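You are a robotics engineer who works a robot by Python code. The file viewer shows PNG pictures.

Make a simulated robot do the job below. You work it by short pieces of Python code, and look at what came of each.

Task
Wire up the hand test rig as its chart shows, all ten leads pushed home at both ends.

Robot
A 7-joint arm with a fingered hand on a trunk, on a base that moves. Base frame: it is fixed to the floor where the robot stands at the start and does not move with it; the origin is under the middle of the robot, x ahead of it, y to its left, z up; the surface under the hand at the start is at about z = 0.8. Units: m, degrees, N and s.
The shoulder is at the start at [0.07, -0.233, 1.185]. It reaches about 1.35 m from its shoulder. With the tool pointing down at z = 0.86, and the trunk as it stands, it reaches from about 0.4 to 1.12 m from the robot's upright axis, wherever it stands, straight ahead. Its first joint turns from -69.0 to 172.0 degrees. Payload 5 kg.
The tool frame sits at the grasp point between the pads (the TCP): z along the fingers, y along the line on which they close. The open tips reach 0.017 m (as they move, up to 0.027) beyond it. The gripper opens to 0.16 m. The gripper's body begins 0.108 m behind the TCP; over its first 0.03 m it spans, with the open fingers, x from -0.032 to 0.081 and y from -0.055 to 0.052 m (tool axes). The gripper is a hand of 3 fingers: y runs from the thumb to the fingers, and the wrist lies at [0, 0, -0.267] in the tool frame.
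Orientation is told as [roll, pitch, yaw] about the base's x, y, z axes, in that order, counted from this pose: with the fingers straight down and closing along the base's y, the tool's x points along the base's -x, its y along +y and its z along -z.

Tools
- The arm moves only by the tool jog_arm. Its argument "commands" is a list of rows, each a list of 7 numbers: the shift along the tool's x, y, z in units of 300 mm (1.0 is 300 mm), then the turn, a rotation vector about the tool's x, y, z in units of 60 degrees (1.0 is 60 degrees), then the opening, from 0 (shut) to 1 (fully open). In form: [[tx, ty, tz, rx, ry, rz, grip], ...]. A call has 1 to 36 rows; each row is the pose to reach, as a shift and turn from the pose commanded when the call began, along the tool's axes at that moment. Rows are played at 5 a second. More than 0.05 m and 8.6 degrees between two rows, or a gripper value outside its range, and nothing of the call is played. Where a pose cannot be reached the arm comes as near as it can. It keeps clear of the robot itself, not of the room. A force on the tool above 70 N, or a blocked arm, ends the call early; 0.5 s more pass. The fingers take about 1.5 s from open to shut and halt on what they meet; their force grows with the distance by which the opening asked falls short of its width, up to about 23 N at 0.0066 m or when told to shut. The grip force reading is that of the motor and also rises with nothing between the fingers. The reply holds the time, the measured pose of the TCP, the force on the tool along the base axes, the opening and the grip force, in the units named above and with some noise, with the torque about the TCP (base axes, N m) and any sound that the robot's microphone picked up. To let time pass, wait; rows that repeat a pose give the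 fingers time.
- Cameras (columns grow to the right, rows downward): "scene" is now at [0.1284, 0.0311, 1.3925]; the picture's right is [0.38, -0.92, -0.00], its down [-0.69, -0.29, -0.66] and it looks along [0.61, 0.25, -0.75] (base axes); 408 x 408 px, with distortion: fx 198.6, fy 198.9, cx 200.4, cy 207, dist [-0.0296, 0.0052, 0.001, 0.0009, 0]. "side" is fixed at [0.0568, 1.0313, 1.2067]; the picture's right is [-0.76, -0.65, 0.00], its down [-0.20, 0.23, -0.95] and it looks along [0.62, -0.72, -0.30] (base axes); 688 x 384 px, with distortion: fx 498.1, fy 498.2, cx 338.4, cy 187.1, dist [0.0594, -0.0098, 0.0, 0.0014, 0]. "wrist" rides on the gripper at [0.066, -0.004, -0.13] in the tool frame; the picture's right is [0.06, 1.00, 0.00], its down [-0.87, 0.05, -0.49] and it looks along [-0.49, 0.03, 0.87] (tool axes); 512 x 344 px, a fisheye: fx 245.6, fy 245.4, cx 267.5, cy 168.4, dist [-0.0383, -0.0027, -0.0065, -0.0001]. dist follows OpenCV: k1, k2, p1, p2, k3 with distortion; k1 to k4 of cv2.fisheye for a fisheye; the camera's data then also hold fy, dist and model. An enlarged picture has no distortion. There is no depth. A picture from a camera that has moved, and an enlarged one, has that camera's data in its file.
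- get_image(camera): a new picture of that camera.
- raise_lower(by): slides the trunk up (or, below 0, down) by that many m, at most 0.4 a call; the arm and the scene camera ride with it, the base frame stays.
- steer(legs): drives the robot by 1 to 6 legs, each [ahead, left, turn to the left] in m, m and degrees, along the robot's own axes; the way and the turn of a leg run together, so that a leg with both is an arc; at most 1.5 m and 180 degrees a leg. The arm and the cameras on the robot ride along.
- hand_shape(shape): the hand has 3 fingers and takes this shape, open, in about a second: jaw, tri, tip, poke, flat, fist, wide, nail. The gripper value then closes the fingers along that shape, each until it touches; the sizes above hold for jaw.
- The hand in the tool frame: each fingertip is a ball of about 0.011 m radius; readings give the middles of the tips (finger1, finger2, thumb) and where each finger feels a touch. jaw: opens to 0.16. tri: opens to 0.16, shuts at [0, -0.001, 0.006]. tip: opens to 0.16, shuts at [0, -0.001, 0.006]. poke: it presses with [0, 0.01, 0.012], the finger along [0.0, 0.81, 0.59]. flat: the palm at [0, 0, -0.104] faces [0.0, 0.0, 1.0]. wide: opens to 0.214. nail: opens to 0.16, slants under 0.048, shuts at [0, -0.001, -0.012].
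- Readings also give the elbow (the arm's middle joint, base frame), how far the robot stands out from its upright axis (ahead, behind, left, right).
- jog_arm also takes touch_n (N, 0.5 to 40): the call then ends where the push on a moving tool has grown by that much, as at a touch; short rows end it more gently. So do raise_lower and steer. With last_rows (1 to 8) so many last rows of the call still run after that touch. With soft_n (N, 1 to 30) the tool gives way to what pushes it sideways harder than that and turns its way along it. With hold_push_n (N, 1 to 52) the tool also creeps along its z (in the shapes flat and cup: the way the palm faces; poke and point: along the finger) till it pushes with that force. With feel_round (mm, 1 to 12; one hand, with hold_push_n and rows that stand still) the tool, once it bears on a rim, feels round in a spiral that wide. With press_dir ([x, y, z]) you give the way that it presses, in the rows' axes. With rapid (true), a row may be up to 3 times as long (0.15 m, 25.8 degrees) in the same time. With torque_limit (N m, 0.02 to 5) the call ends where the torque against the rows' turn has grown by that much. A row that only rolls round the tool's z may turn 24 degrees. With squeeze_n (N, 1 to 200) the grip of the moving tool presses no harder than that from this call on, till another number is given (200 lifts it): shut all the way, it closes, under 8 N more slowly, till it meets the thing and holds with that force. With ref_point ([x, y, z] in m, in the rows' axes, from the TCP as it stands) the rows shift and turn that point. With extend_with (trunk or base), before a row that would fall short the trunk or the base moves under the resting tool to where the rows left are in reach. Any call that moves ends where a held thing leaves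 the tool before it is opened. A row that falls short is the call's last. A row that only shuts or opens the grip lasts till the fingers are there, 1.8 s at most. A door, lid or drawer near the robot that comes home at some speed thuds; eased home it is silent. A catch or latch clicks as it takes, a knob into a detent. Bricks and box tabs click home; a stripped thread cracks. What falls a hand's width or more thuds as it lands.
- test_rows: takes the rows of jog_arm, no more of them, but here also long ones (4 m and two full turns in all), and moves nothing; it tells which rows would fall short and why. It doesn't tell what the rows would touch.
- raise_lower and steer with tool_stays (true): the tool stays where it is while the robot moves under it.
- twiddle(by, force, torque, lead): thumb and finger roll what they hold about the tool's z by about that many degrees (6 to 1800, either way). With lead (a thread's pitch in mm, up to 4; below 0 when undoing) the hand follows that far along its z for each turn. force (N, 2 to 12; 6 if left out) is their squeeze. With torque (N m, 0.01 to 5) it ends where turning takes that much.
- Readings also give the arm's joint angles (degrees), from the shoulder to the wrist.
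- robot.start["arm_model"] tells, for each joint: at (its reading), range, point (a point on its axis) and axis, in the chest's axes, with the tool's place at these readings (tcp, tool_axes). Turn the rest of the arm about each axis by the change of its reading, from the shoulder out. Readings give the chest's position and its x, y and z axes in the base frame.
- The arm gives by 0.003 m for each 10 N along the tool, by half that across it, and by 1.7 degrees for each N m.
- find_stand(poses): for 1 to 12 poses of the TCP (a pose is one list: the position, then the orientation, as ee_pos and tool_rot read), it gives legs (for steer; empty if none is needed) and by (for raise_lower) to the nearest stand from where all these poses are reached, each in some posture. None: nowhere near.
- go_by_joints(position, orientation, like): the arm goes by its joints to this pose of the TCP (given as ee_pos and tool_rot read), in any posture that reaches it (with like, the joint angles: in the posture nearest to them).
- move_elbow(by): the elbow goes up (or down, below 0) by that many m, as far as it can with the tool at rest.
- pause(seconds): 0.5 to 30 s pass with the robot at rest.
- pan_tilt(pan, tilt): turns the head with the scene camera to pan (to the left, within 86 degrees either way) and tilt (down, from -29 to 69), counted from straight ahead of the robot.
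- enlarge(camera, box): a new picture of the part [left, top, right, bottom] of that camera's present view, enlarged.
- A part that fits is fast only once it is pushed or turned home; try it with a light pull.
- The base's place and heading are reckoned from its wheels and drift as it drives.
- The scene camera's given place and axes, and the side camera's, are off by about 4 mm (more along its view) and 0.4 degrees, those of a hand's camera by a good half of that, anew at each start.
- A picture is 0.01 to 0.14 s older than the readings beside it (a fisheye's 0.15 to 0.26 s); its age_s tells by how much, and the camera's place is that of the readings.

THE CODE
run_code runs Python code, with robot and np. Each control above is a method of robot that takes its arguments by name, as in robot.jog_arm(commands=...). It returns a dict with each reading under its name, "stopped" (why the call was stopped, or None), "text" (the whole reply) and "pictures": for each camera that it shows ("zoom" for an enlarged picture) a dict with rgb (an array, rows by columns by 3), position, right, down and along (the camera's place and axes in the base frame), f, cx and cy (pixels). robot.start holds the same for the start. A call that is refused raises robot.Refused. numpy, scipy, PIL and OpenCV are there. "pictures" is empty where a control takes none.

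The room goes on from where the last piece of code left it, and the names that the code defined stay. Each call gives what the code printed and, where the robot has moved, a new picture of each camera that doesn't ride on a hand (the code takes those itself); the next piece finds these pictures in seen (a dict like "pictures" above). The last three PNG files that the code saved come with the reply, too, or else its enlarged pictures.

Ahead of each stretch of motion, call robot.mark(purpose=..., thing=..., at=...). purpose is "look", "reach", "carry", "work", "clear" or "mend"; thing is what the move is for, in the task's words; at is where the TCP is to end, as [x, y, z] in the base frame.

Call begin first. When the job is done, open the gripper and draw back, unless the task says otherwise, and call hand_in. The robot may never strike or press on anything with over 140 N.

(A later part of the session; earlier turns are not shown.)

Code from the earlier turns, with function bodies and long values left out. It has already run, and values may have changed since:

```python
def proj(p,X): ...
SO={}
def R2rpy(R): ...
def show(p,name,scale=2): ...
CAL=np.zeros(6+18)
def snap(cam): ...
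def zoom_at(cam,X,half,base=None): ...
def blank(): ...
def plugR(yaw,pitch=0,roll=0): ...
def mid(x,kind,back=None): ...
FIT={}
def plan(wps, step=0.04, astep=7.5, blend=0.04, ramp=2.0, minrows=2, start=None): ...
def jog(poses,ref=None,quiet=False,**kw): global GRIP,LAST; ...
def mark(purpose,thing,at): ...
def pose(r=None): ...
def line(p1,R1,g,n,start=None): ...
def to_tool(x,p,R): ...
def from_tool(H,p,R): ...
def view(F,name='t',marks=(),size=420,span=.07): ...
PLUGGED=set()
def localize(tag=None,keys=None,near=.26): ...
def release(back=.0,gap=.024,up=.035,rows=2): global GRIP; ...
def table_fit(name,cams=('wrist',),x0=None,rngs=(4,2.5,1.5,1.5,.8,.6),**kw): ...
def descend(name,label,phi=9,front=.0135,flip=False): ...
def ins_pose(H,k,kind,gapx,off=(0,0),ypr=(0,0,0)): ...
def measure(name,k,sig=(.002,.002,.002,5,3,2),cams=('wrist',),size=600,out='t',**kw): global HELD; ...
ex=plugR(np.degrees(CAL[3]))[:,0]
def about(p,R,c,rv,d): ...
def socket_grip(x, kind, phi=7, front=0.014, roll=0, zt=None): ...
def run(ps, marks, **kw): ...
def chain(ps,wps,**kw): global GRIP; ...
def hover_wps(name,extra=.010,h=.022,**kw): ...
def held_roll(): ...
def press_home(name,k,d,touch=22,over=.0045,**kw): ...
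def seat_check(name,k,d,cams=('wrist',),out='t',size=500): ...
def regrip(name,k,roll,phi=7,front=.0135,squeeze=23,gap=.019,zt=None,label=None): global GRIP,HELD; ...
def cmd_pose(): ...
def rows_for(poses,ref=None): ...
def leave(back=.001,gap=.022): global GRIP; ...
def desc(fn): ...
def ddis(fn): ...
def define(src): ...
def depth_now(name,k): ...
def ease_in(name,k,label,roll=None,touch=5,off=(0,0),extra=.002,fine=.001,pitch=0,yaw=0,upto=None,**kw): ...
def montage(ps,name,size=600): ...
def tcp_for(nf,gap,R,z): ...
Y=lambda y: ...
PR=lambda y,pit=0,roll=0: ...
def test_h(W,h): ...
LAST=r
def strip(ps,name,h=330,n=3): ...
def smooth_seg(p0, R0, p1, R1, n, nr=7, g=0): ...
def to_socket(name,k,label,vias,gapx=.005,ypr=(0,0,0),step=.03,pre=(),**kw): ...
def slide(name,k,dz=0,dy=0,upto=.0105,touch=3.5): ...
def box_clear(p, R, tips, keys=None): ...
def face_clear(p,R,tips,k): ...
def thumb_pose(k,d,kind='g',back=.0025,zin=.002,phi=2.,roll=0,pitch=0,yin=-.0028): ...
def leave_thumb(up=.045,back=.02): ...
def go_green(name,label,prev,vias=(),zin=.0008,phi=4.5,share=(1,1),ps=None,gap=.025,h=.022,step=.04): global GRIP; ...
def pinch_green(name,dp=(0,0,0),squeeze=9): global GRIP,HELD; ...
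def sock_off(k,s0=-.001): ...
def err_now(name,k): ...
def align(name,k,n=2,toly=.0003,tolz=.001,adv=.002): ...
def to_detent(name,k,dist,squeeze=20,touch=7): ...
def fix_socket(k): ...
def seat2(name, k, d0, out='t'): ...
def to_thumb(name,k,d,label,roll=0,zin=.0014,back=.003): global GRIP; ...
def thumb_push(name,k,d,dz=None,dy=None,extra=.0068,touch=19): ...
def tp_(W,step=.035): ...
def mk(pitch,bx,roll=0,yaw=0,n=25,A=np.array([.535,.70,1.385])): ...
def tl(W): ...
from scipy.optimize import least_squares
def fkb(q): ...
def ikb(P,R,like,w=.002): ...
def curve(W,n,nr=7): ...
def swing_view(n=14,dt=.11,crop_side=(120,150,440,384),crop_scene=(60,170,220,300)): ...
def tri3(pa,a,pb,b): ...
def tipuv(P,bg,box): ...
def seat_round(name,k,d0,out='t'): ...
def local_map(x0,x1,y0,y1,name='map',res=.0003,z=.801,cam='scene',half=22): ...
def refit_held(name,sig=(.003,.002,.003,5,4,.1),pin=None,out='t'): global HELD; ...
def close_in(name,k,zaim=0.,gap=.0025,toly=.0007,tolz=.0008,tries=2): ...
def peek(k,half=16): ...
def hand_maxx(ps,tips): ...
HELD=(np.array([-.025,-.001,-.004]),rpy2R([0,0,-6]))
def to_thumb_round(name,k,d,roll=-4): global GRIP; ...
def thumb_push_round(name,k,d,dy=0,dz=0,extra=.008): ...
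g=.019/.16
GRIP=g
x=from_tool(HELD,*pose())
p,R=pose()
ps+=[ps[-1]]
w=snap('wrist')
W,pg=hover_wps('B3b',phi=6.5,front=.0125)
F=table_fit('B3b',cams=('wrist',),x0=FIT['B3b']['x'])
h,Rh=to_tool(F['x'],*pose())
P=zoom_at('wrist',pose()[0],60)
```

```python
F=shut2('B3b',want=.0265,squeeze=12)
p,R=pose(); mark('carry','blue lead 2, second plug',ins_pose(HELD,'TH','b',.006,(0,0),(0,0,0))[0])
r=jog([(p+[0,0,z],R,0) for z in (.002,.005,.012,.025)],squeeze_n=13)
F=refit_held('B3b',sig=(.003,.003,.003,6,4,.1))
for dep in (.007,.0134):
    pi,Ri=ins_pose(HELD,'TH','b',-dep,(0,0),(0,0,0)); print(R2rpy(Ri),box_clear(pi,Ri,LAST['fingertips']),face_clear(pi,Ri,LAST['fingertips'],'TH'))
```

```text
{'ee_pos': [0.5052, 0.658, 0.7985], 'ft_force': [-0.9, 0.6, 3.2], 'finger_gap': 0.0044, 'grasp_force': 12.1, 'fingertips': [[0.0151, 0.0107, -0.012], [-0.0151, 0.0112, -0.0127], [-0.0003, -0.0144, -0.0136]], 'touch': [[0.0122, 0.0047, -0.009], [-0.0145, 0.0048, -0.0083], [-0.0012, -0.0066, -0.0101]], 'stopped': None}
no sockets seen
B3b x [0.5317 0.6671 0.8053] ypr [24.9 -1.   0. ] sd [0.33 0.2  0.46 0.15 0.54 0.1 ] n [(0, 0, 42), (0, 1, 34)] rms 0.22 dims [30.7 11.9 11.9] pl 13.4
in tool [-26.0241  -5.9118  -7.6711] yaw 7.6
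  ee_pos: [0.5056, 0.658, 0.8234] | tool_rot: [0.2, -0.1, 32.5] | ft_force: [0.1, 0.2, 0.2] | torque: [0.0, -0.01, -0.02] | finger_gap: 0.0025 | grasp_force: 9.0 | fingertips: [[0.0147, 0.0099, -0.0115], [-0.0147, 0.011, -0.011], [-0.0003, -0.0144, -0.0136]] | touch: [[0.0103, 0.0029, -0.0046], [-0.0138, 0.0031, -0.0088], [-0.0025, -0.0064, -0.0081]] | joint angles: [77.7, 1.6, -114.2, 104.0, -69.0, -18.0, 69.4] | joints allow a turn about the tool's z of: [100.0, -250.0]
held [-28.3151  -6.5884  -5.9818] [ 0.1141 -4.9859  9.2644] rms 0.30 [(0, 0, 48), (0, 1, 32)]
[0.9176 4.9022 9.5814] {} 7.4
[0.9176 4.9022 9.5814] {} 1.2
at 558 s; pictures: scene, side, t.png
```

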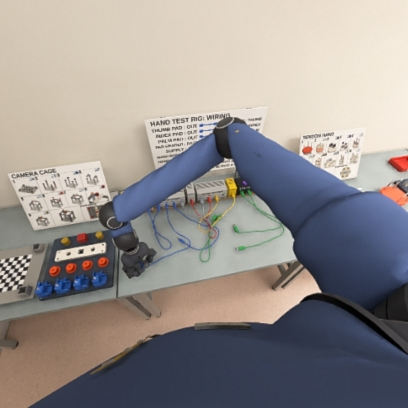

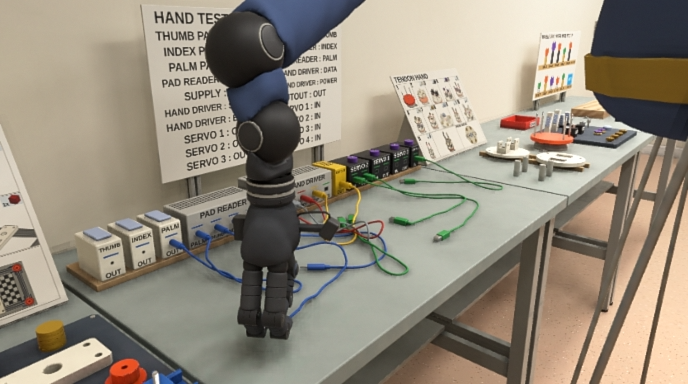

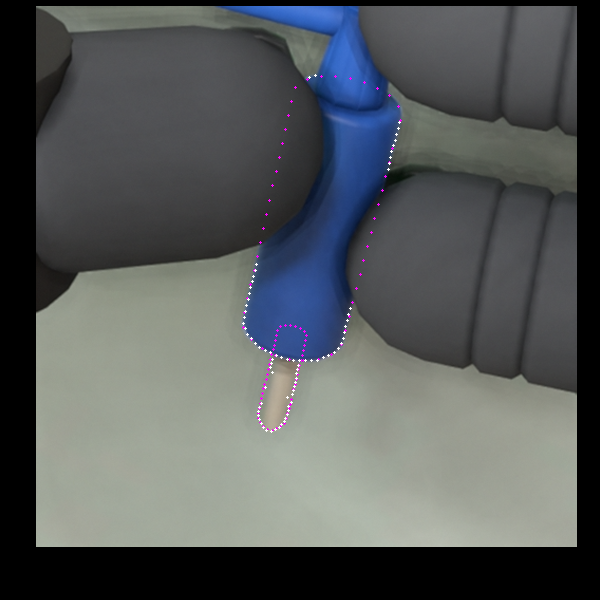

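```python
p,R=pose(); YPR=(0,2,0)
r=to_socket('B3b','TH','blue lead 2, second plug',[(p+[.02,.005,.06],Y(28)),([.68,.715,.91],None)],gapx=.007,ypr=YPR,squeeze_n=14)
localize(near=.3); F=refit_held('B3b',sig=(.002,.002,.002,4,2,.1)); print(tip_err('B3b','TH')*1e3,FIT['B3b']['x'])
```

```text
ee_pos: [0.7735, 0.7262, 0.834] | tool_rot: [0.7, 2.8, 9.5] | ft_force: [0.1, 0.3, 0.1] | mean force: [0.22, 0.23, -0.31] | torque: [0.01, -0.01, -0.02] | finger_gap: 0.0017 | grasp_force: 13.8 | fingertips: [[0.0147, 0.0099, -0.0115], [-0.0149, 0.0111, -0.0116], [-0.0005, -0.0145, -0.0128]] | touch: [[0.0114, 0.0028, -0.0033], [-0.0136, 0.0026, -0.0088], [-0.0019, -0.006, -0.0073]] | joint angles: [80.7, -7.9, -113.7, 61.4, -66.6, 4.8, 62.4] | joints allow a turn about the tool's z of: [120.0, -260.0]
loc ['TH'] [-0.5  0.5 -0.4] [0.02 0.04 0.02] res 0.01
held [-28.8654  -6.0317  -5.7923] [ 0.1609 -8.3655  8.407 ] rms 0.22 [(0, 0, 46), (0, 1, 33)]
[-6.9459  1.5851 -0.9041] [0.8029 0.7245 0.8373 1.2145 5.3778 0.1517]
at 561 s; pictures: scene, side, t.png
```

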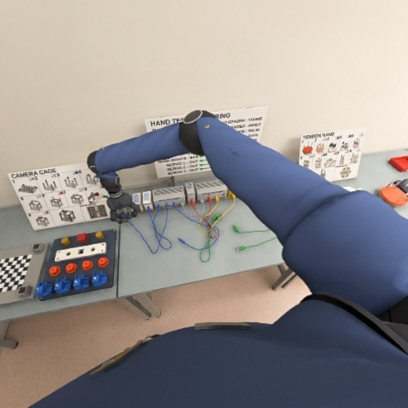

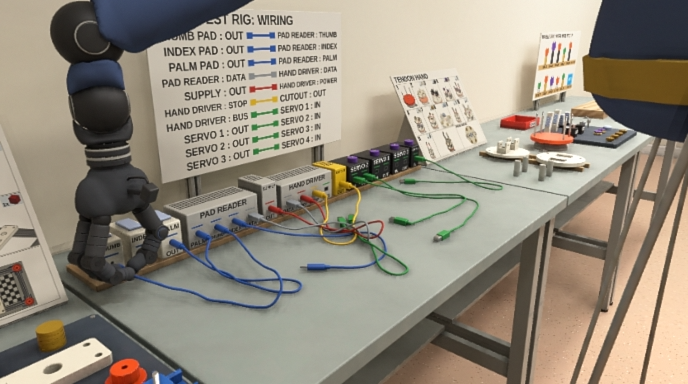

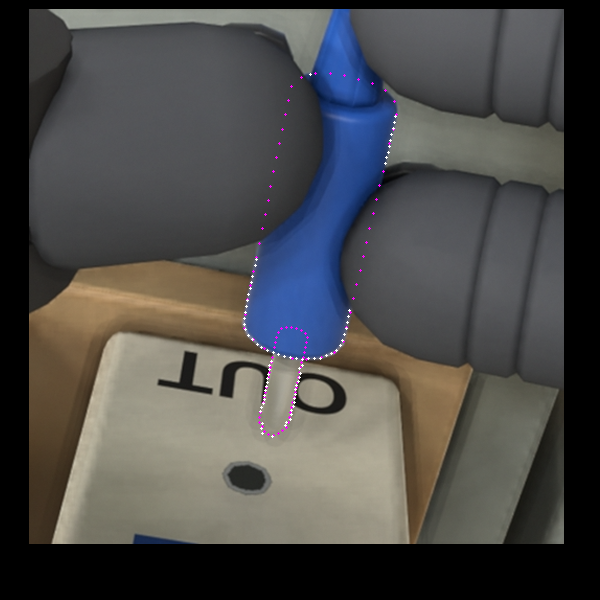

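```python
P=zoom_at('wrist',SO['TH']-ex*.016,28); show(P,'w',1.3)
for ypr in ((1,2,0),(1,3,0),(-1,3,0)):
  for dep in (.007,.0134):
    pi,Ri=ins_pose(HELD,'TH','b',-dep,(0,0),ypr); print(ypr,dep,R2rpy(Ri),face_clear(pi,Ri,LAST['fingertips'],'TH'))
```

```text
(1, 2, 0) 0.007 [1.0944 6.2731 9.7543] 6.2
(1, 2, 0) 0.0134 [1.0944 6.2731 9.7543] 0.1
(1, 3, 0) 0.007 [0.9463 5.284  9.7393] 7.0
(1, 3, 0) 0.0134 [0.9463 5.284  9.7393] 0.7
(-1, 3, 0) 0.007 [0.9463 5.284  7.7393] 8.9
(-1, 3, 0) 0.0134 [0.9463 5.284  7.7393] 2.7
at 561 s; pictures: w.png
```

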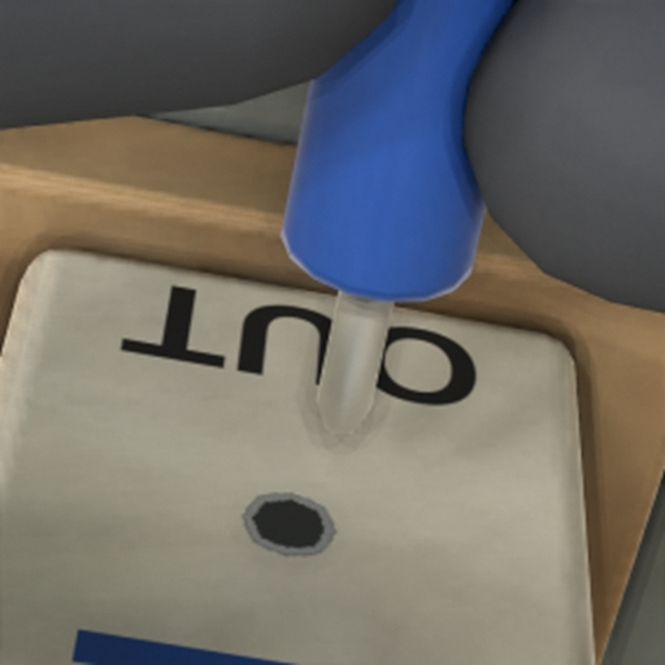

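```python
YPR=(-.5,3,0)
mark('work','blue lead 2, second plug',ins_pose(HELD,'TH','b',-.0134,(0,0),YPR)[0])
pi,Ri=ins_pose(HELD,'TH','b',.004,(0,.0003),YPR); ps=line(pi,Ri,0,2); ps+=[ps[-1]]*2; jog(ps,quiet=True)
localize(near=.3); F=refit_held('B3b',sig=(.001,.001,.001,2,1,.1)); print(tip_err('B3b','TH')*1e3,FIT['B3b']['x']); peek('TH')
```

```text
loc ['TH'] [0.2 0.6 0.2] [ 0.03 -0.01  0.02] res 0.01
held [-28.9648  -6.0014  -5.7945] [ 0.1571 -9.5864  8.4627] rms 0.28 [(0, 0, 44), (0, 1, 34)]
[-3.6909  0.3543  0.9677] [ 0.8061  0.7237  0.8394 -0.409   4.5086 -0.104 ]
at 562 s; pictures: scene, side, t.png, w.png
```

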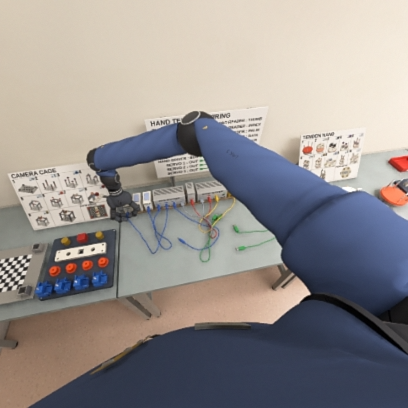

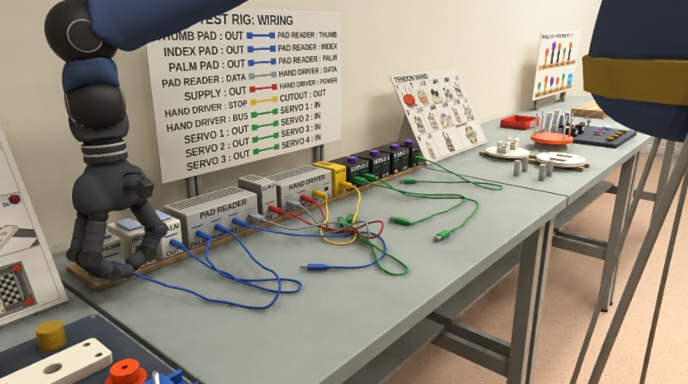

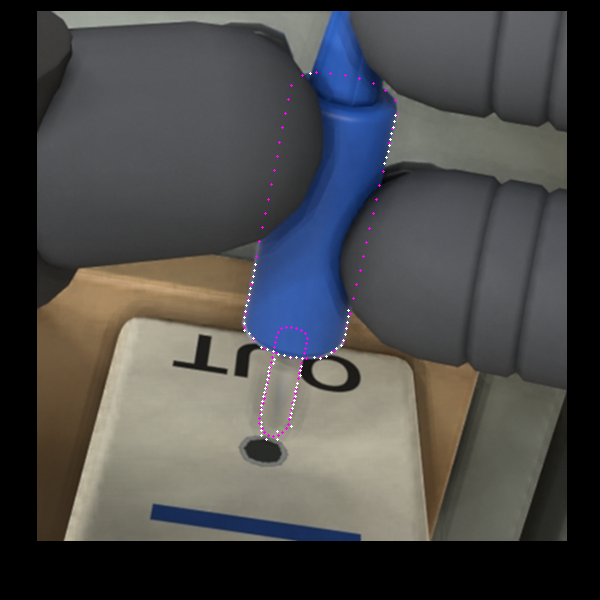

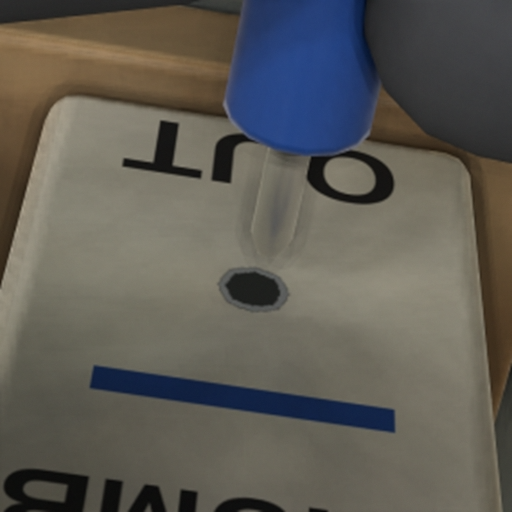

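```python
d=slide('B3b','TH',dy=-.0007,dz=-.0004,upto=.009,touch=4.5); peek('TH')
```

```text
ee_pos: [0.7887, 0.7241, 0.8366] | tool_rot: [0.9, 5.0, 8.1] | ft_force: [-3.0, 0.8, 0.0] | torque: [0.02, -0.02, 0.01] | finger_gap: 0.0017 | grasp_force: 13.9 | fingertips: [[0.0147, 0.0099, -0.0115], [-0.0157, 0.0106, -0.0116], [-0.0005, -0.0145, -0.0128]] | touch: [[0.0098, 0.0029, -0.0055], [-0.0137, 0.0026, -0.008], [-0.0029, -0.0058, -0.0059]] | joint angles: [80.4, -9.3, -113.6, 56.0, -68.2, 8.5, 60.1] | joints allow a turn about the tool's z of: [120.0, -250.0]
depth by pose 8.5
at 564 s; pictures: scene, side, w.png
```

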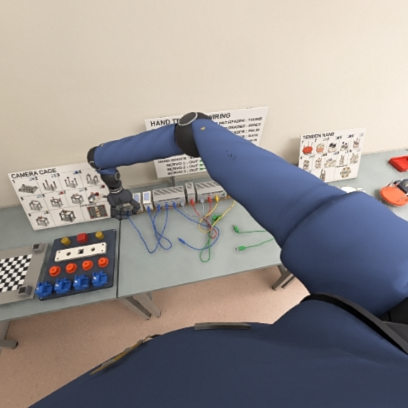

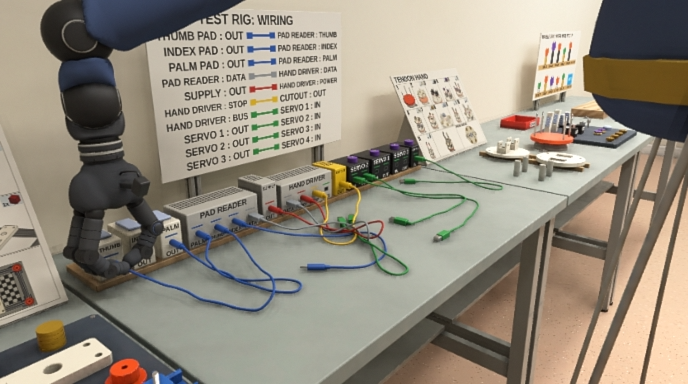

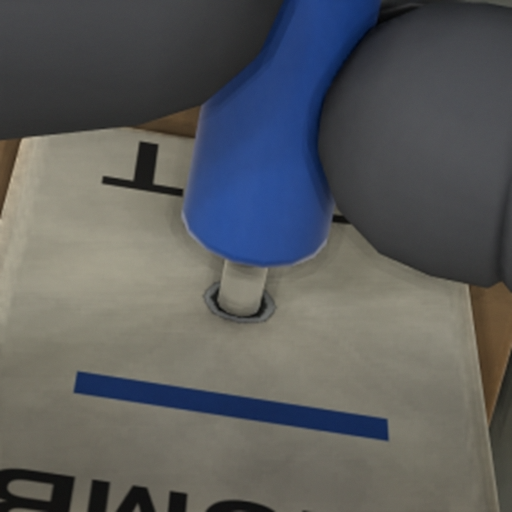

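```python
ok=press('B3b','TH',.0065,over=.0065,touch=20); print(ok)
d=seat_round('B3b','TH',.0134 if ok else .010)
```

```text
ee_pos: [0.7963, 0.7258, 0.8347] | tool_rot: [0.9, 5.0, 8.2] | ft_force: [-18.1, -1.2, -0.1] | torque: [-0.02, -0.16, -0.04] | finger_gap: 0.0002 | grasp_force: 22.8 | fingertips: [[0.0147, 0.0099, -0.0115], [-0.0156, 0.0106, -0.0109], [-0.0005, -0.0145, -0.0128]] | touch: [[0.0118, 0.0031, -0.0042], [-0.0133, 0.0029, -0.0074], [-0.0039, -0.0063, -0.0054]] | joint angles: [80.2, -10.2, -113.9, 53.4, -68.3, 9.6, 58.6] | joints allow a turn about the tool's z of: [120.0, -250.0] | heard: snap
True
no sockets seen
depth 16.8 off [ 3.4258 -1.0199 -0.0786] in tool [-27.7797  -6.0857  -5.3507] rear [ 2.4833 -1.775  -2.5124] ypr [ 0.0323  0.1686 -0.0009] rms 0.21 [(0, 0, 44)]
at 566 s; pictures: scene, side, t.png
```

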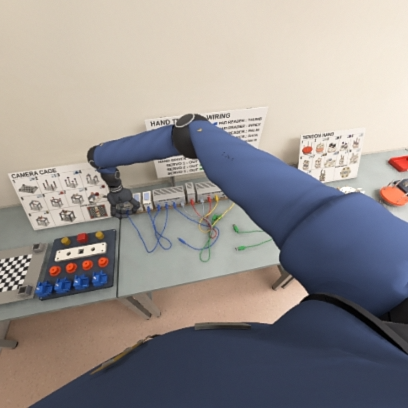

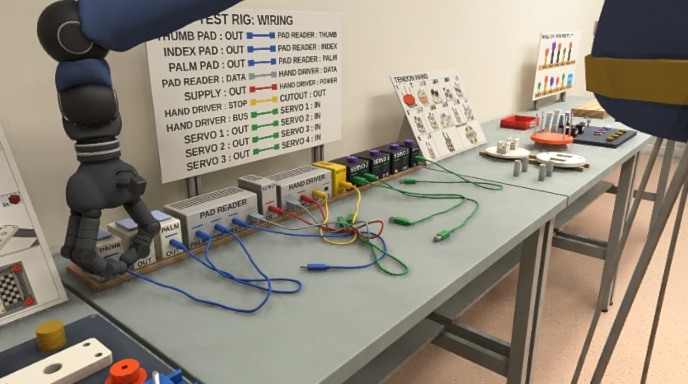

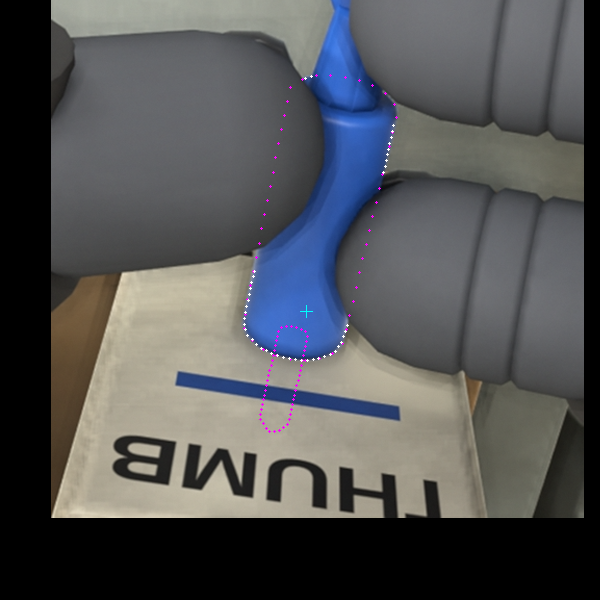

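```python
print(len(PLUGGED))
F=table_fit('G4b',cams=('side',),x0=np.array([.779,-.064,.8042,40,0,0])); view(F,'t2',size=500); print(F['n'])
ps,p1,R1=release(gap=.012,up=.04,back=.025); n0=len(ps)
pg,Rg=gpose(FIT['G4b']['x'],zin=.0008,phi=4.5); g=.025/.16
ps=chain(ps,[(p1,R1,g),(np.array([.74,.55,.93]),Y(12),g),(np.array([.735,.05,.92]),Y(35),g),(pg+[-.005,.005,.055],Rg,g),(pg+[0,0,.02],Rg,g)],step=.048,blend=.04); ps+=[ps[-1]]
print(len(ps),pg,hand_maxx(ps,nail_tips(.025))[-8:],hand_maxx([(pg,Rg,g)],nail_tips(.025))); print(robot.test_rows(commands=rows_for(ps))['text'].split('fingertips')[0])
```

```text
14
G4b x [ 0.7784 -0.067   0.8043] ypr [41.2 -0.1 -0. ] sd [0.4  0.58 0.2  0.9  0.1  0.18] n [(0, 0, 108)] rms 0.28 dims [29.4 14.8 12.1] pl 12.5
[(0, 0, 108)]
26 [ 0.7572 -0.0843  0.8051] [-1.0, -1.0, -1.0, 0.794, 0.81, 0.821, 0.823, 0.823] [0.823]
every row is in reach
at 566 s; pictures: scene, side, t2.png
```

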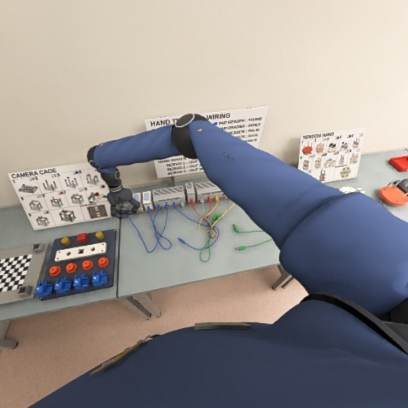

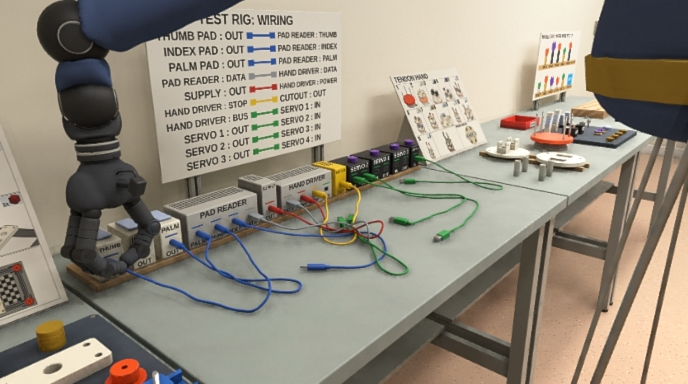

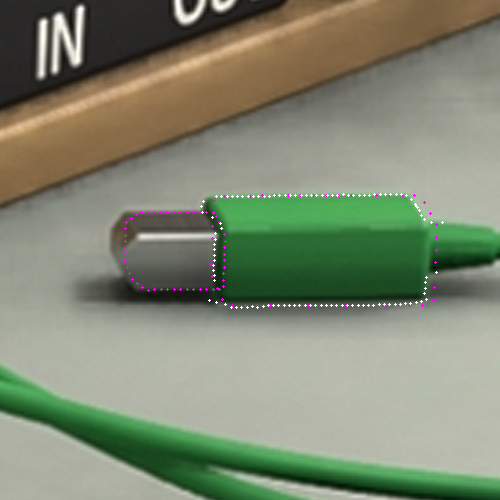

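```python
ps,p1,R1=release(gap=.012,up=.04,back=.025); n0=len(ps)
pg,Rg=gpose(FIT['G4b']['x'],zin=.0008,phi=0); g=.022/.16
ps=chain(ps,[(p1,R1,g),(np.array([.74,.55,.93]),Y(12),g),(np.array([.735,.05,.92]),Y(35),g),(pg+[-.008,.005,.055],Rg,g),(pg+[-.005,0,.02],Rg,g)],step=.048,blend=.04); ps+=[ps[-1]]
r=run(ps,{0:('clear','blue lead 2, second plug',p1),n0:('reach','green lead 3, second plug',pg)}); GRIP=g
localize(near=.3); F=table_fit('G4b',cams=('wrist',),x0=FIT['G4b']['x']); view(F,'t',size=500)
w=snap('wrist'); show(w,'w',2)
for phi in (0,2,4):
    pg,Rg=gpose(FIT['G4b']['x'],zin=.0008,phi=phi); print(phi,hand_maxx([(pg,Rg,g)],LAST['fingertips']),SO['S3O'])
```

```text
at [0.751, -0.0832, 0.8261] [0.2, 0.2, 41.2] [-0.9, 0.5, 0.2] [84.9, 55.4, -121.9, 80.3, -54.1, 2.5, -14.2] [[0.0153, 0.0211, -0.0107], [-0.0153, 0.0218, -0.0114], [-0.0002, -0.0233, -0.0136]]
loc ['S1I', 'S1O', 'S3I'] [-0.3  0.  -1.2] [ 0.    0.06 -0.02] res 0.04
G4b x [ 0.7793 -0.0667  0.8044] ypr [42.9 -0.  -0.1] sd [0.08 0.07 0.15 0.13 0.1  0.19] n [(0, 0, 92)] rms 0.23 dims [29.4 14.8 12.1] pl 12.5
0 [0.819] [ 0.8273 -0.1408  0.8382]
2 [0.821] [ 0.8273 -0.1408  0.8382]
4 [0.823] [ 0.8273 -0.1408  0.8382]
at 573 s; pictures: scene, side, t.png, w.png
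```

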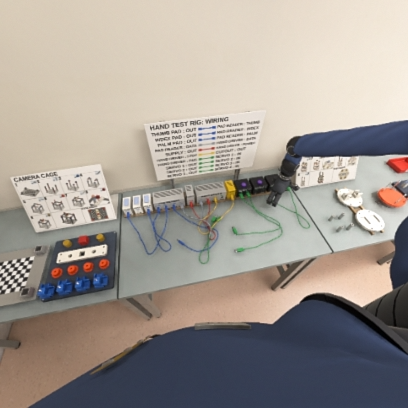

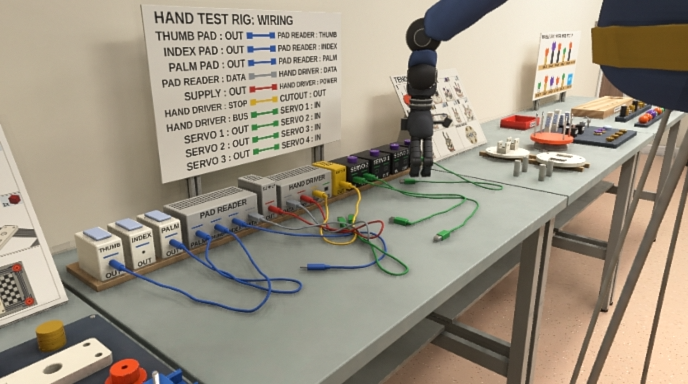

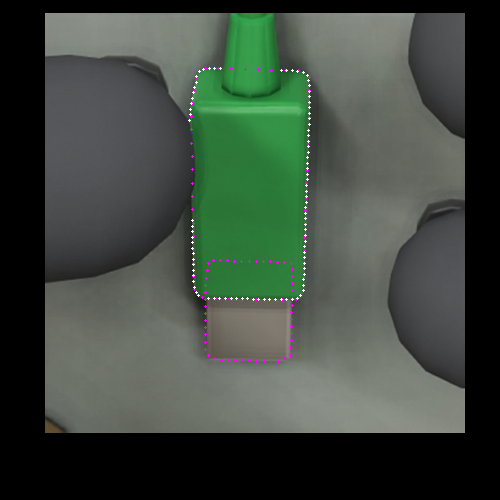

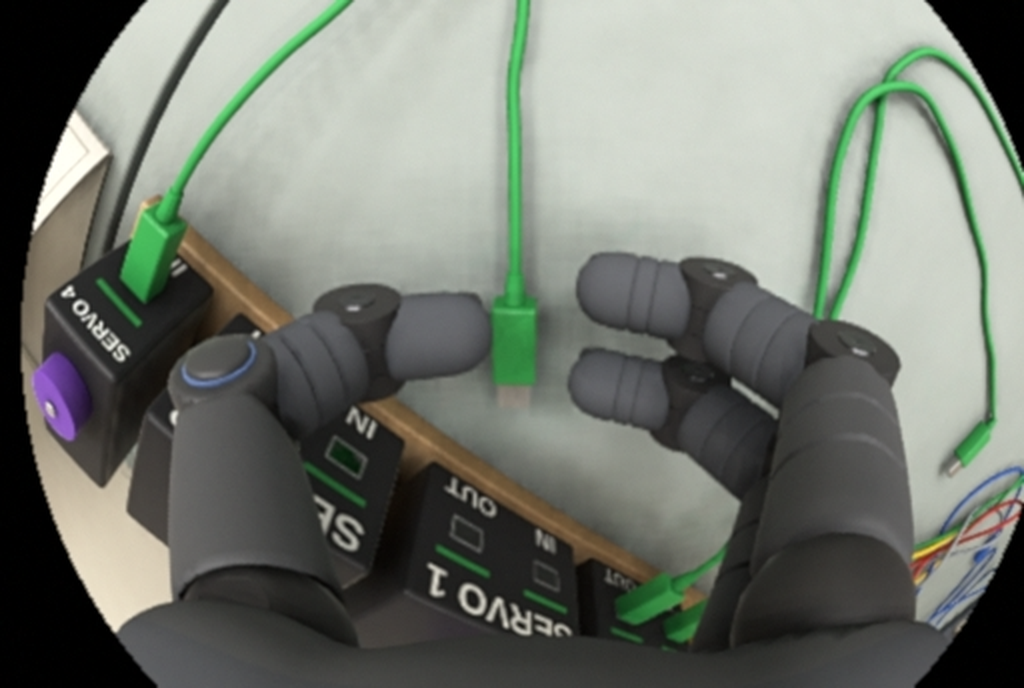

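```python
def sink_pinch(name,label,phi=3,zin=.0005,share=(1,1),front=.0122):
    pg,Rg=gpose(FIT[name]['x'],zin=zin,phi=phi,share=share,front=front); mark('reach',label,pg)
    ps=[(pg+[0,0,.014],Rg,GRIP),(pg+[0,0,.005],Rg,GRIP),(pg,Rg,GRIP),(pg,Rg,GRIP)]; r=jog(ps)
    localize(near=.25); F=look_green(name); h,Rh=to_tool(F['x'],*pose()); print('open',h*1e3,R2rpy(Rh)); view(F,'t',size=600)
    ok=len(F['n'])>0 and F['rms']<.6 and -.030<h[0]<-.0235 and -.0065<h[1]<.001 and -.0018<h[2]<.0022 and abs(r['ft_force'][2])<2.5
    if ok: return pinch_green(name)
    print('not pinched')
F=sink_pinch('G4b','green lead 3, second plug',phi=1.5)
```

```text
ee_pos: [0.7601, -0.0836, 0.8081] | tool_rot: [0.0, 0.0, 44.1] | ft_force: [0.8, 0.0, -0.8] | torque: [-0.02, -0.02, 0.0] | finger_gap: 0.0189 | grasp_force: 0.0 | fingertips: [[0.0153, 0.0211, -0.0107], [-0.0153, 0.0218, -0.0114], [-0.0002, -0.0233, -0.0136]] | joint angles: [83.5, 54.1, -122.1, 78.1, -52.4, 2.9, -17.6] | joints allow a turn about the tool's z of: [200.0, -160.0]
loc ['S1I', 'S1O', 'S3I'] [-1.  -0.2  0.2] [0.04 0.02 0.03] res 0.09
G4b x [ 0.7793 -0.0667  0.8046] ypr [43.2 -0.  -0. ] sd [0.09 0.1  0.2  0.1  0.1  0.1 ] n [(0, 0, 94), (0, 1, 32)] rms 0.38 dims [29.4 14.8 12.1] pl 12.5
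open [-26.8756  -0.908    4.0133] [-0.0666  0.0134  0.9727]
not pinched
at 574 s; pictures: scene, side, t.png
```

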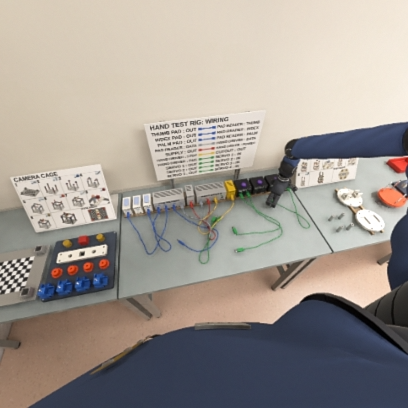

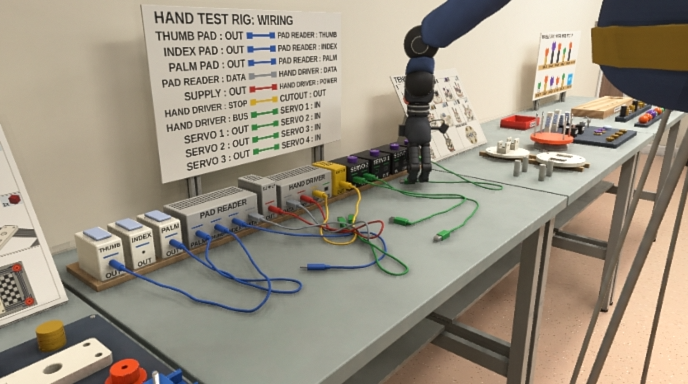

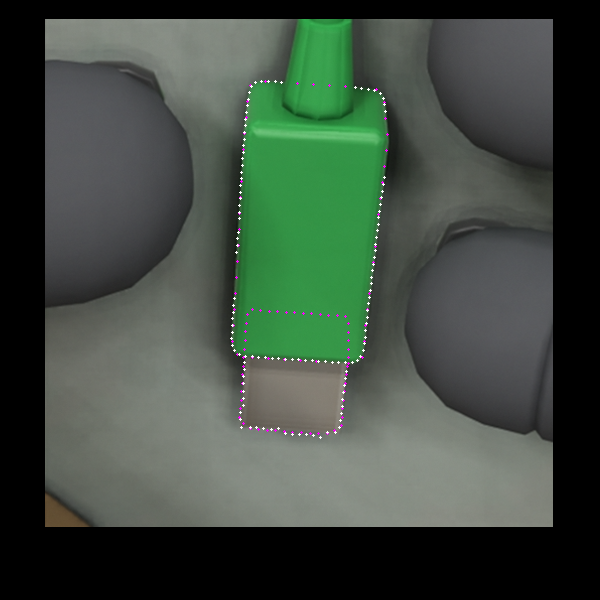

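```python
p,R=pose(); q=p+[0,0,-.0036]+R[:,1]*.001; jog([(q,R,GRIP)]*2,quiet=True)
localize(near=.25); F=look_green('G4b'); h,Rh=to_tool(F['x'],*pose()); print('open',h*1e3)
if -.002<h[2]<.0022: F=pinch_green('G4b')
else: blank()
```

```text
loc ['S1I', 'S1O', 'S3I'] [-1.5 -0.1  0.8] [0.03 0.01 0.06] res 0.06
G4b x [ 0.7796 -0.0666  0.804 ] ypr [43.2 -0.  -0. ] sd [0.1 0.1 0.2 0.1 0.1 0.1] n [(0, 0, 88), (0, 1, 31)] rms 0.36 dims [29.4 14.8 12.1] pl 12.5
open [-26.8448  -2.3765   1.4378]
  ee_pos: [0.7593, -0.0841, 0.8045] | tool_rot: [-0.1, -0.1, 44.1] | ft_force: [0.3, -0.3, 1.7] | mean force: [-0.05, 0.16, 0.55] | torque: [0.03, -0.02, -0.01] | finger_gap: 0.0061 | grasp_force: 8.6 | fingertips: [[0.0153, 0.0104, -0.0115], [-0.0148, 0.0144, -0.012], [0.0, -0.0159, -0.0125]] | touch: [[0.0095, 0.0029, -0.0024], [-0.0143, 0.0062, -0.0068], [-0.0047, -0.0084, -0.003]] | joint angles: [83.2, 54.0, -122.1, 78.0, -52.1, 2.8, -17.6] | joints allow a turn about the tool's z of: [200.0, -160.0]
loc ['S1I', 'S1O'] [-0.8  0.1 -1. ] [-0.02  0.06  0.02] res 0.04
in tool [-26.873   -4.1905  -0.5091] [-0.1138  0.2001  5.6008] rms 0.24983553079493798
at 575 s; pictures: scene, side, t.png
```

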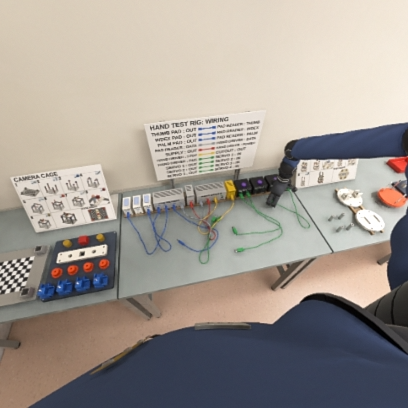

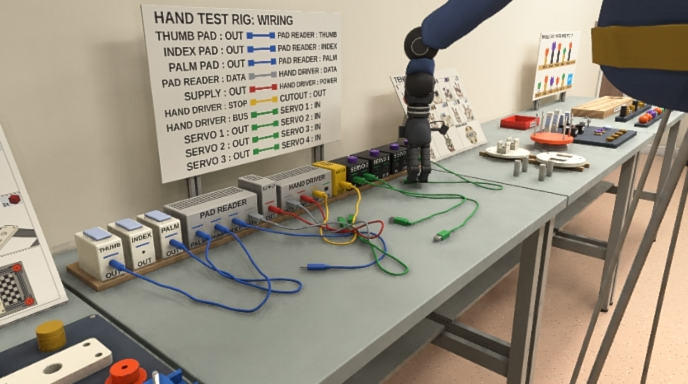

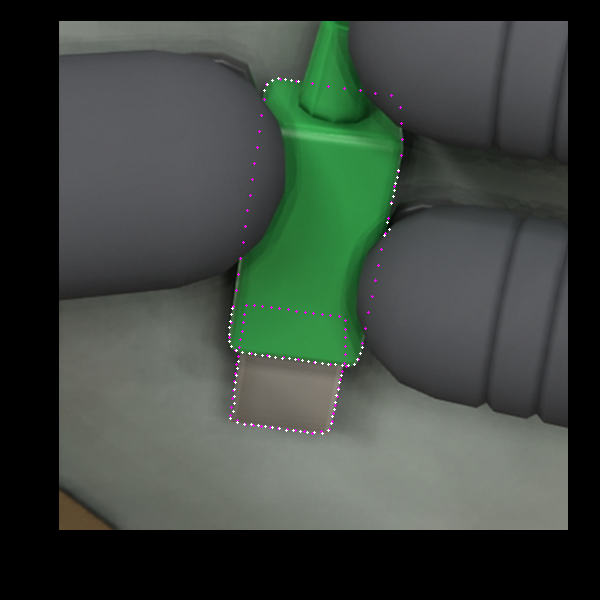

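```python
p,R=pose()
pi,Ri=ins_pose(HELD,'S3O','g',.006,(0,0),(0,0,0)); print(box_clear(pi+ex*.014,Ri,LAST['fingertips']))
ps=plan([(p+[-.001,0,.012],R,0),(p+[-.008,-.015,.04],Y(32),0),(pi+[-.025,.003,.012],Y(12),0),(pi+[-.01,0,.002],Ri,0),(pi,Ri,0)],step=.022,astep=7,blend=.01); ps+=[ps[-1]]*2
print(hand_maxx(ps,LAST['fingertips']))
mark('carry','green lead 3, second plug',pi); r=jog(ps,squeeze_n=11)
F=measure('G4b','S3O'); print(HELD[0]*1e3,R2rpy(HELD[1])); e=err_now('G4b','S3O')
```

```text
{'S4I': 0.9}
[0.815, 0.81, 0.801, 0.795, 0.791, 0.786, 0.788, 0.801, 0.806, 0.806, 0.806]
  ee_pos: [0.7815, -0.1402, 0.8379] | tool_rot: [0.0, -0.3, 6.2] | ft_force: [-0.4, -0.2, -0.2] | mean force: [0.56, -0.02, -0.27] | torque: [-0.03, -0.01, 0.03] | finger_gap: 0.0028 | grasp_force: 10.9 | fingertips: [[0.0152, 0.0054, -0.0144], [-0.0143, 0.0143, -0.0108], [0.0004, -0.0151, -0.0127]] | touch: [-, [-0.0111, 0.0072, -0.0028], [-0.0058, -0.0071, -0.0015]] | joint angles: [82.8, 56.0, -116.2, 72.2, -57.6, 5.0, 12.8] | joints allow a turn about the tool's z of: [170.0, -190.0]
no sockets seen
G4b x [ 0.8098 -0.1421  0.8372] ypr [-0.5  1.4  0.4] sd [0.41 0.05 0.52 0.17 0.5  0.63] n [(0, 0, 36), (0, 1, 32)] rms 0.22 dims [29.4 14.8 12.1] pl 12.5
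tip-S3O [-5.01 -1.35 -0.7 ] mm, ypr [-0.7  1.4  0.4] in tool [-27.3305  -3.5155   0.806 ]
[-27.3305  -3.5155   0.806 ] [-0.436  -1.2158  6.7156]
no sockets seen
frame S3O n 37 dy,dz -0.92 0.62 mm, scale -0.0201, rms 0.008
 socket off [ 2.18 -0.71 -1.87] tip [-7.19 -0.64  1.17]
at 578 s; pictures: scene, side, t.png
```

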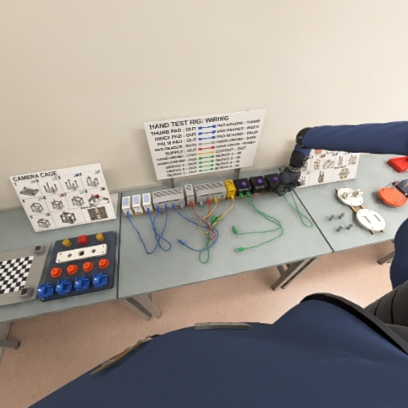

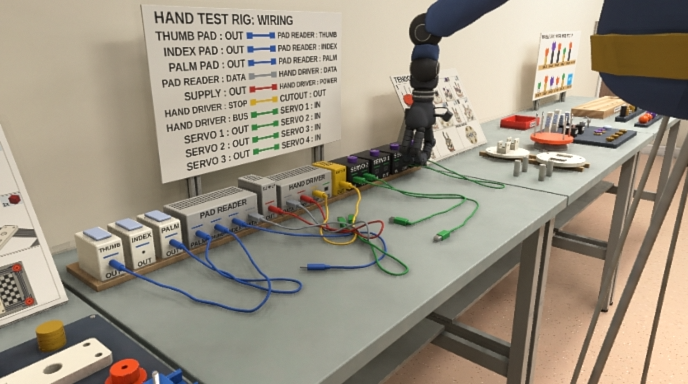

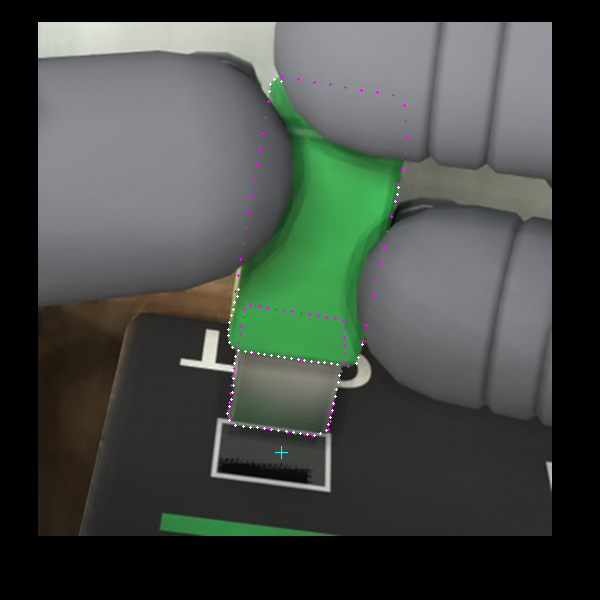

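```python
mark('work','green lead 3, second plug',ins_pose(HELD,'S3O','g',-.0125)[0])
def step_green(name,k,e,gap=.002,fz=.6):
    p,R=pose(); adv=max(0,-e[0]-gap); q=p+[adv,-e[1],-e[2]*fz]
    jog([(p+[adv*.5,-e[1],-e[2]*fz],R,0),(q,R,0),(q,R,0)],quiet=True); return err_now(name,k)
e=step_green('G4b','S3O',e,gap=.003,fz=.3); peek('S3O',22)
```

```text
no sockets seen
frame S3O n 6 dy,dz 0.22 0.00 mm, scale -0.0148, rms 0.003
 socket off [ 1.48  0.35 -1.79] tip [-0.32  1.5   1.43]
at 579 s; pictures: scene, side, w.png
```

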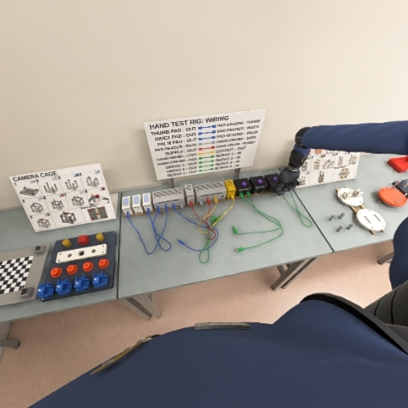

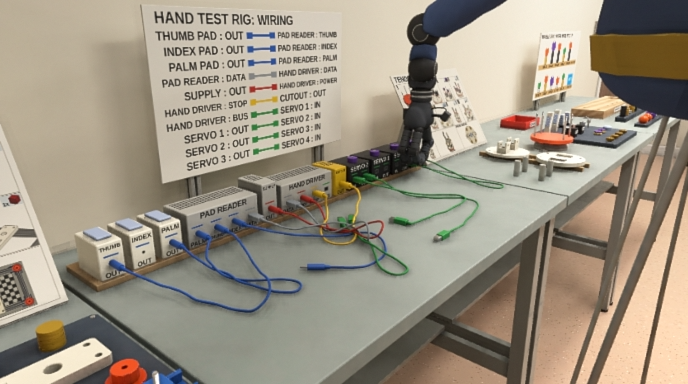

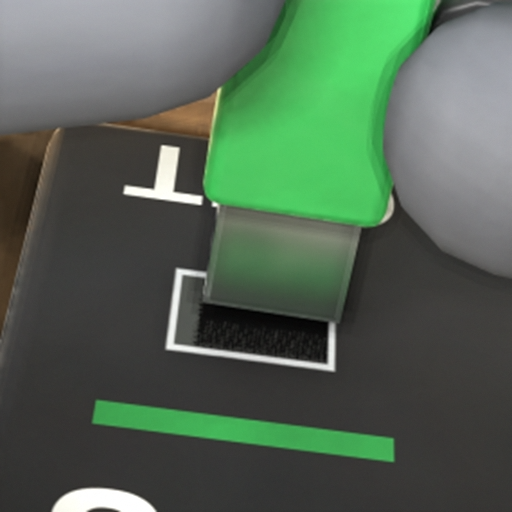

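```python
import io, contextlib
def sock_off(k,s0=-.001):
    P=zoom_at('wrist',SO[k],22); keep=SO[k].copy(); ey=np.array([-ex[1],ex[0],0]); best=None
    def tr(o):
        SO[k]=keep+o; buf=io.StringIO()
        try:
            with contextlib.redirect_stdout(buf): c=frame_fit(k,P)
            n=int(buf.getvalue().split(' n ')[1].split()[0])
        except Exception: c=None; n=0
        SO[k]=keep; return n,c
    for dy in (0,-.0012,.0012,-.0024,.0024):
        for dz in (0,-.0012,.0012,-.0024,.0024,-.0036,.0036):
            o=ey*dy+[0,0,dz]; n,c=tr(o)
            if c is not None and (best is None or n>best[0]): best=(n,o+ey*c[0]+[0,0,c[1]])
    n,c=tr(best[1]); X=keep+best[1]+ey*c[0]+[0,0,c[1]]; C=np.array(P['position'],float)
    print('frame n',n,'scale %.4f'%c[2],'flat off',np.round((X-keep)*1e3,2))
    return plugR(np.degrees(CAL[3])).T@(C+(X-C)/(1+c[2]-s0)-keep)
F=measure('G4b','S3O'); e=err_now('G4b','S3O'); print(LAST['ee_pos'],LAST['ft_force'])
```

```text
no sockets seen
G4b x [ 0.8155 -0.139   0.8378] ypr [-0.3  0.4  1.7] sd [0.41 0.05 0.52 0.16 0.49 0.58] n [(0, 0, 37), (0, 1, 31)] rms 0.19 dims [29.4 14.8 12.1] pl 12.5
tip-S3O [ 0.72  1.71 -0.26] mm, ypr [-0.6  0.4  1.7] in tool [-26.8801  -3.5924   0.4599]
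no sockets seen
frame n 32 scale -0.0162 flat off [-0.    0.22  4.16]
 socket off [1.63 0.36 2.24] tip [-0.92  1.36 -2.5 ]
[0.7864, -0.1384, 0.8384] [-0.7, -0.5, 0.4]
at 579 s; pictures: t.png
```

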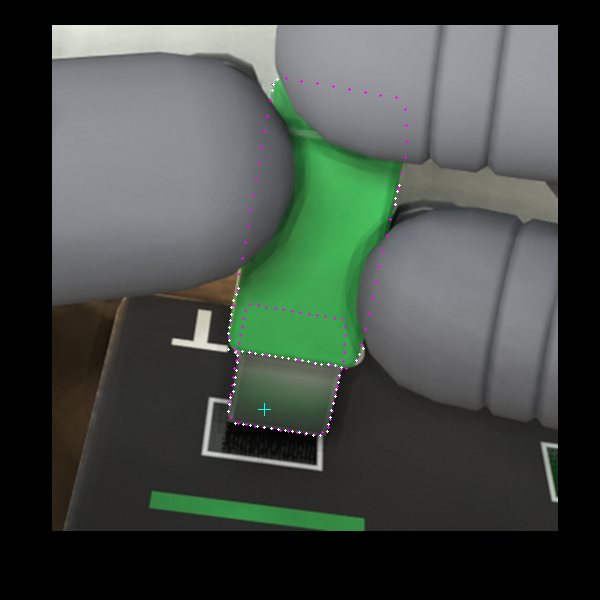

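```python
P=zoom_at('wrist',SO['S3O']+[-.003,0,.002],16); show(P,'w',2)
from scipy.ndimage import map_coordinates
def frame3d(k,P,X0,size=(.0143,.01063),bw=.00075):
    g=np.asarray(P['rgb']).astype(float).min(2); ey=np.array([-ex[1],ex[0],0]); ez=np.array([0,0,1.]); hw,hh=size[0]/2-bw/2,size[1]/2-bw/2
    sides=[((t*hw,s*hh),(0,s)) for s in(1,-1) for t in np.linspace(-.85,.85,14)]+[((s*hw,t*hh),(s,0)) for s in(-1,1) for t in np.linspace(-.8,.8,14)]
    X=np.array(X0,float); ts=np.linspace(-.0012,.0012,49)
    for it in range(4):
        obs=[]
        for (a,b),(na,nb) in sides:
            Q=X+(a+na*ts)[:,None]*ey+(b+nb*ts)[:,None]*ez; uv=proj(P,Q); v=map_coordinates(g,[uv[:,1],uv[:,0]],order=1); i=v.argmax()
            lo=max(v[:6].min(),v[-6:].min())
            if i<8 or i>40 or v[i]<lo*1.5+25: continue
            w=np.clip(v-(v[i]+lo)/2,0,None)
            if not 8<(w>0).sum()<22: continue
            t=(w@ts)/w.sum(); u0=proj(P,(X+(a+na*t)*ey+(b+nb*t)*ez)[None])[0]
            tg=proj(P,(X+(a+na*t-nb*.001)*ey+(b+nb*t+na*.001)*ez)[None])[0]-u0; nn=np.array([-tg[1],tg[0]])/np.linalg.norm(tg)
            obs.append((a,b,u0,nn,(na,nb)))
        f=lambda x:np.array([(proj(P,(x+a*ey+b*ez)[None])[0]-u)@nn for a,b,u,nn,_ in obs])
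        s=least_squares(f,X,loss='soft_l1',f_scale=.3,x_scale=1e-3); X=s.x
    from collections import Counter
    print('frame3d',Counter(o[4] for o in obs),'rms px %.2f'%np.sqrt(np.mean(s.fun**2))); return X
for o in ([.0016,.0004,.0022],[.0045,.0005,-.001]):
    X=frame3d('S3O',P,SO['S3O']+o); print((X-SO['S3O'])*1e3,'tip',(tip_err('G4b','S3O')-(X-SO['S3O']))*1e3)
```

```text
frame3d Counter({(0, 1): 14, (-1, 0): 14, (1, 0): 8, (0, -1): 2}) rms px 0.28
[1.6922 0.3631 2.1638] tip [-0.976   1.3512 -2.4253]
frame3d Counter({(0, 1): 14, (-1, 0): 14, (1, 0): 8, (0, -1): 2}) rms px 0.28
[1.6922 0.3631 2.1638] tip [-0.976   1.3512 -2.4253]
at 579 s; pictures: w.png
```

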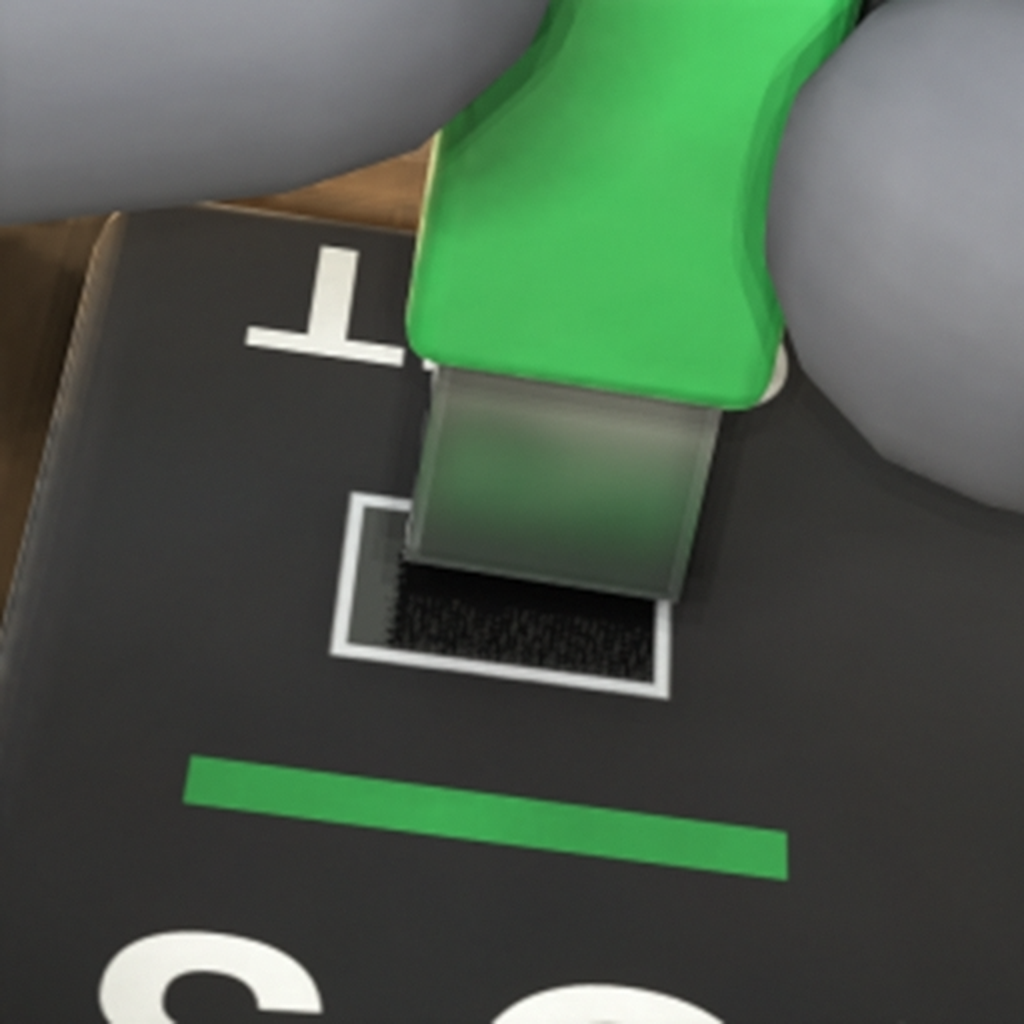

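```python
def err_now(name,k,refit_plug=False):
    localize(near=.3); o=sock_off(k); P=zoom_at('wrist',SO[k]+o+[-.003,0,0],16); X=frame3d(k,P,SO[k]+o)
    e=tip_err(name,k)-plugR(np.degrees(CAL[3])).T@(X-SO[k]); print(' tip',np.round(e*1e3,2)); show(P,'w',1); return e
p,R=pose(); q=p+[-.001,-.0013,.002]; jog([(q,R,0)]*3,quiet=True)
e=err_now('G4b','S3O'); print(LAST['ee_pos'])
```

```text
no sockets seen
frame n 30 scale 0.0068 flat off [ 0.   -0.32  0.78]
frame3d Counter({(0, 1): 14, (-1, 0): 14, (1, 0): 8, (0, -1): 1}) rms px 0.24
 tip [-1.03  0.21 -0.3 ]
[0.7844, -0.1384, 0.8408]
at 579 s; pictures: scene, side, w.png
```

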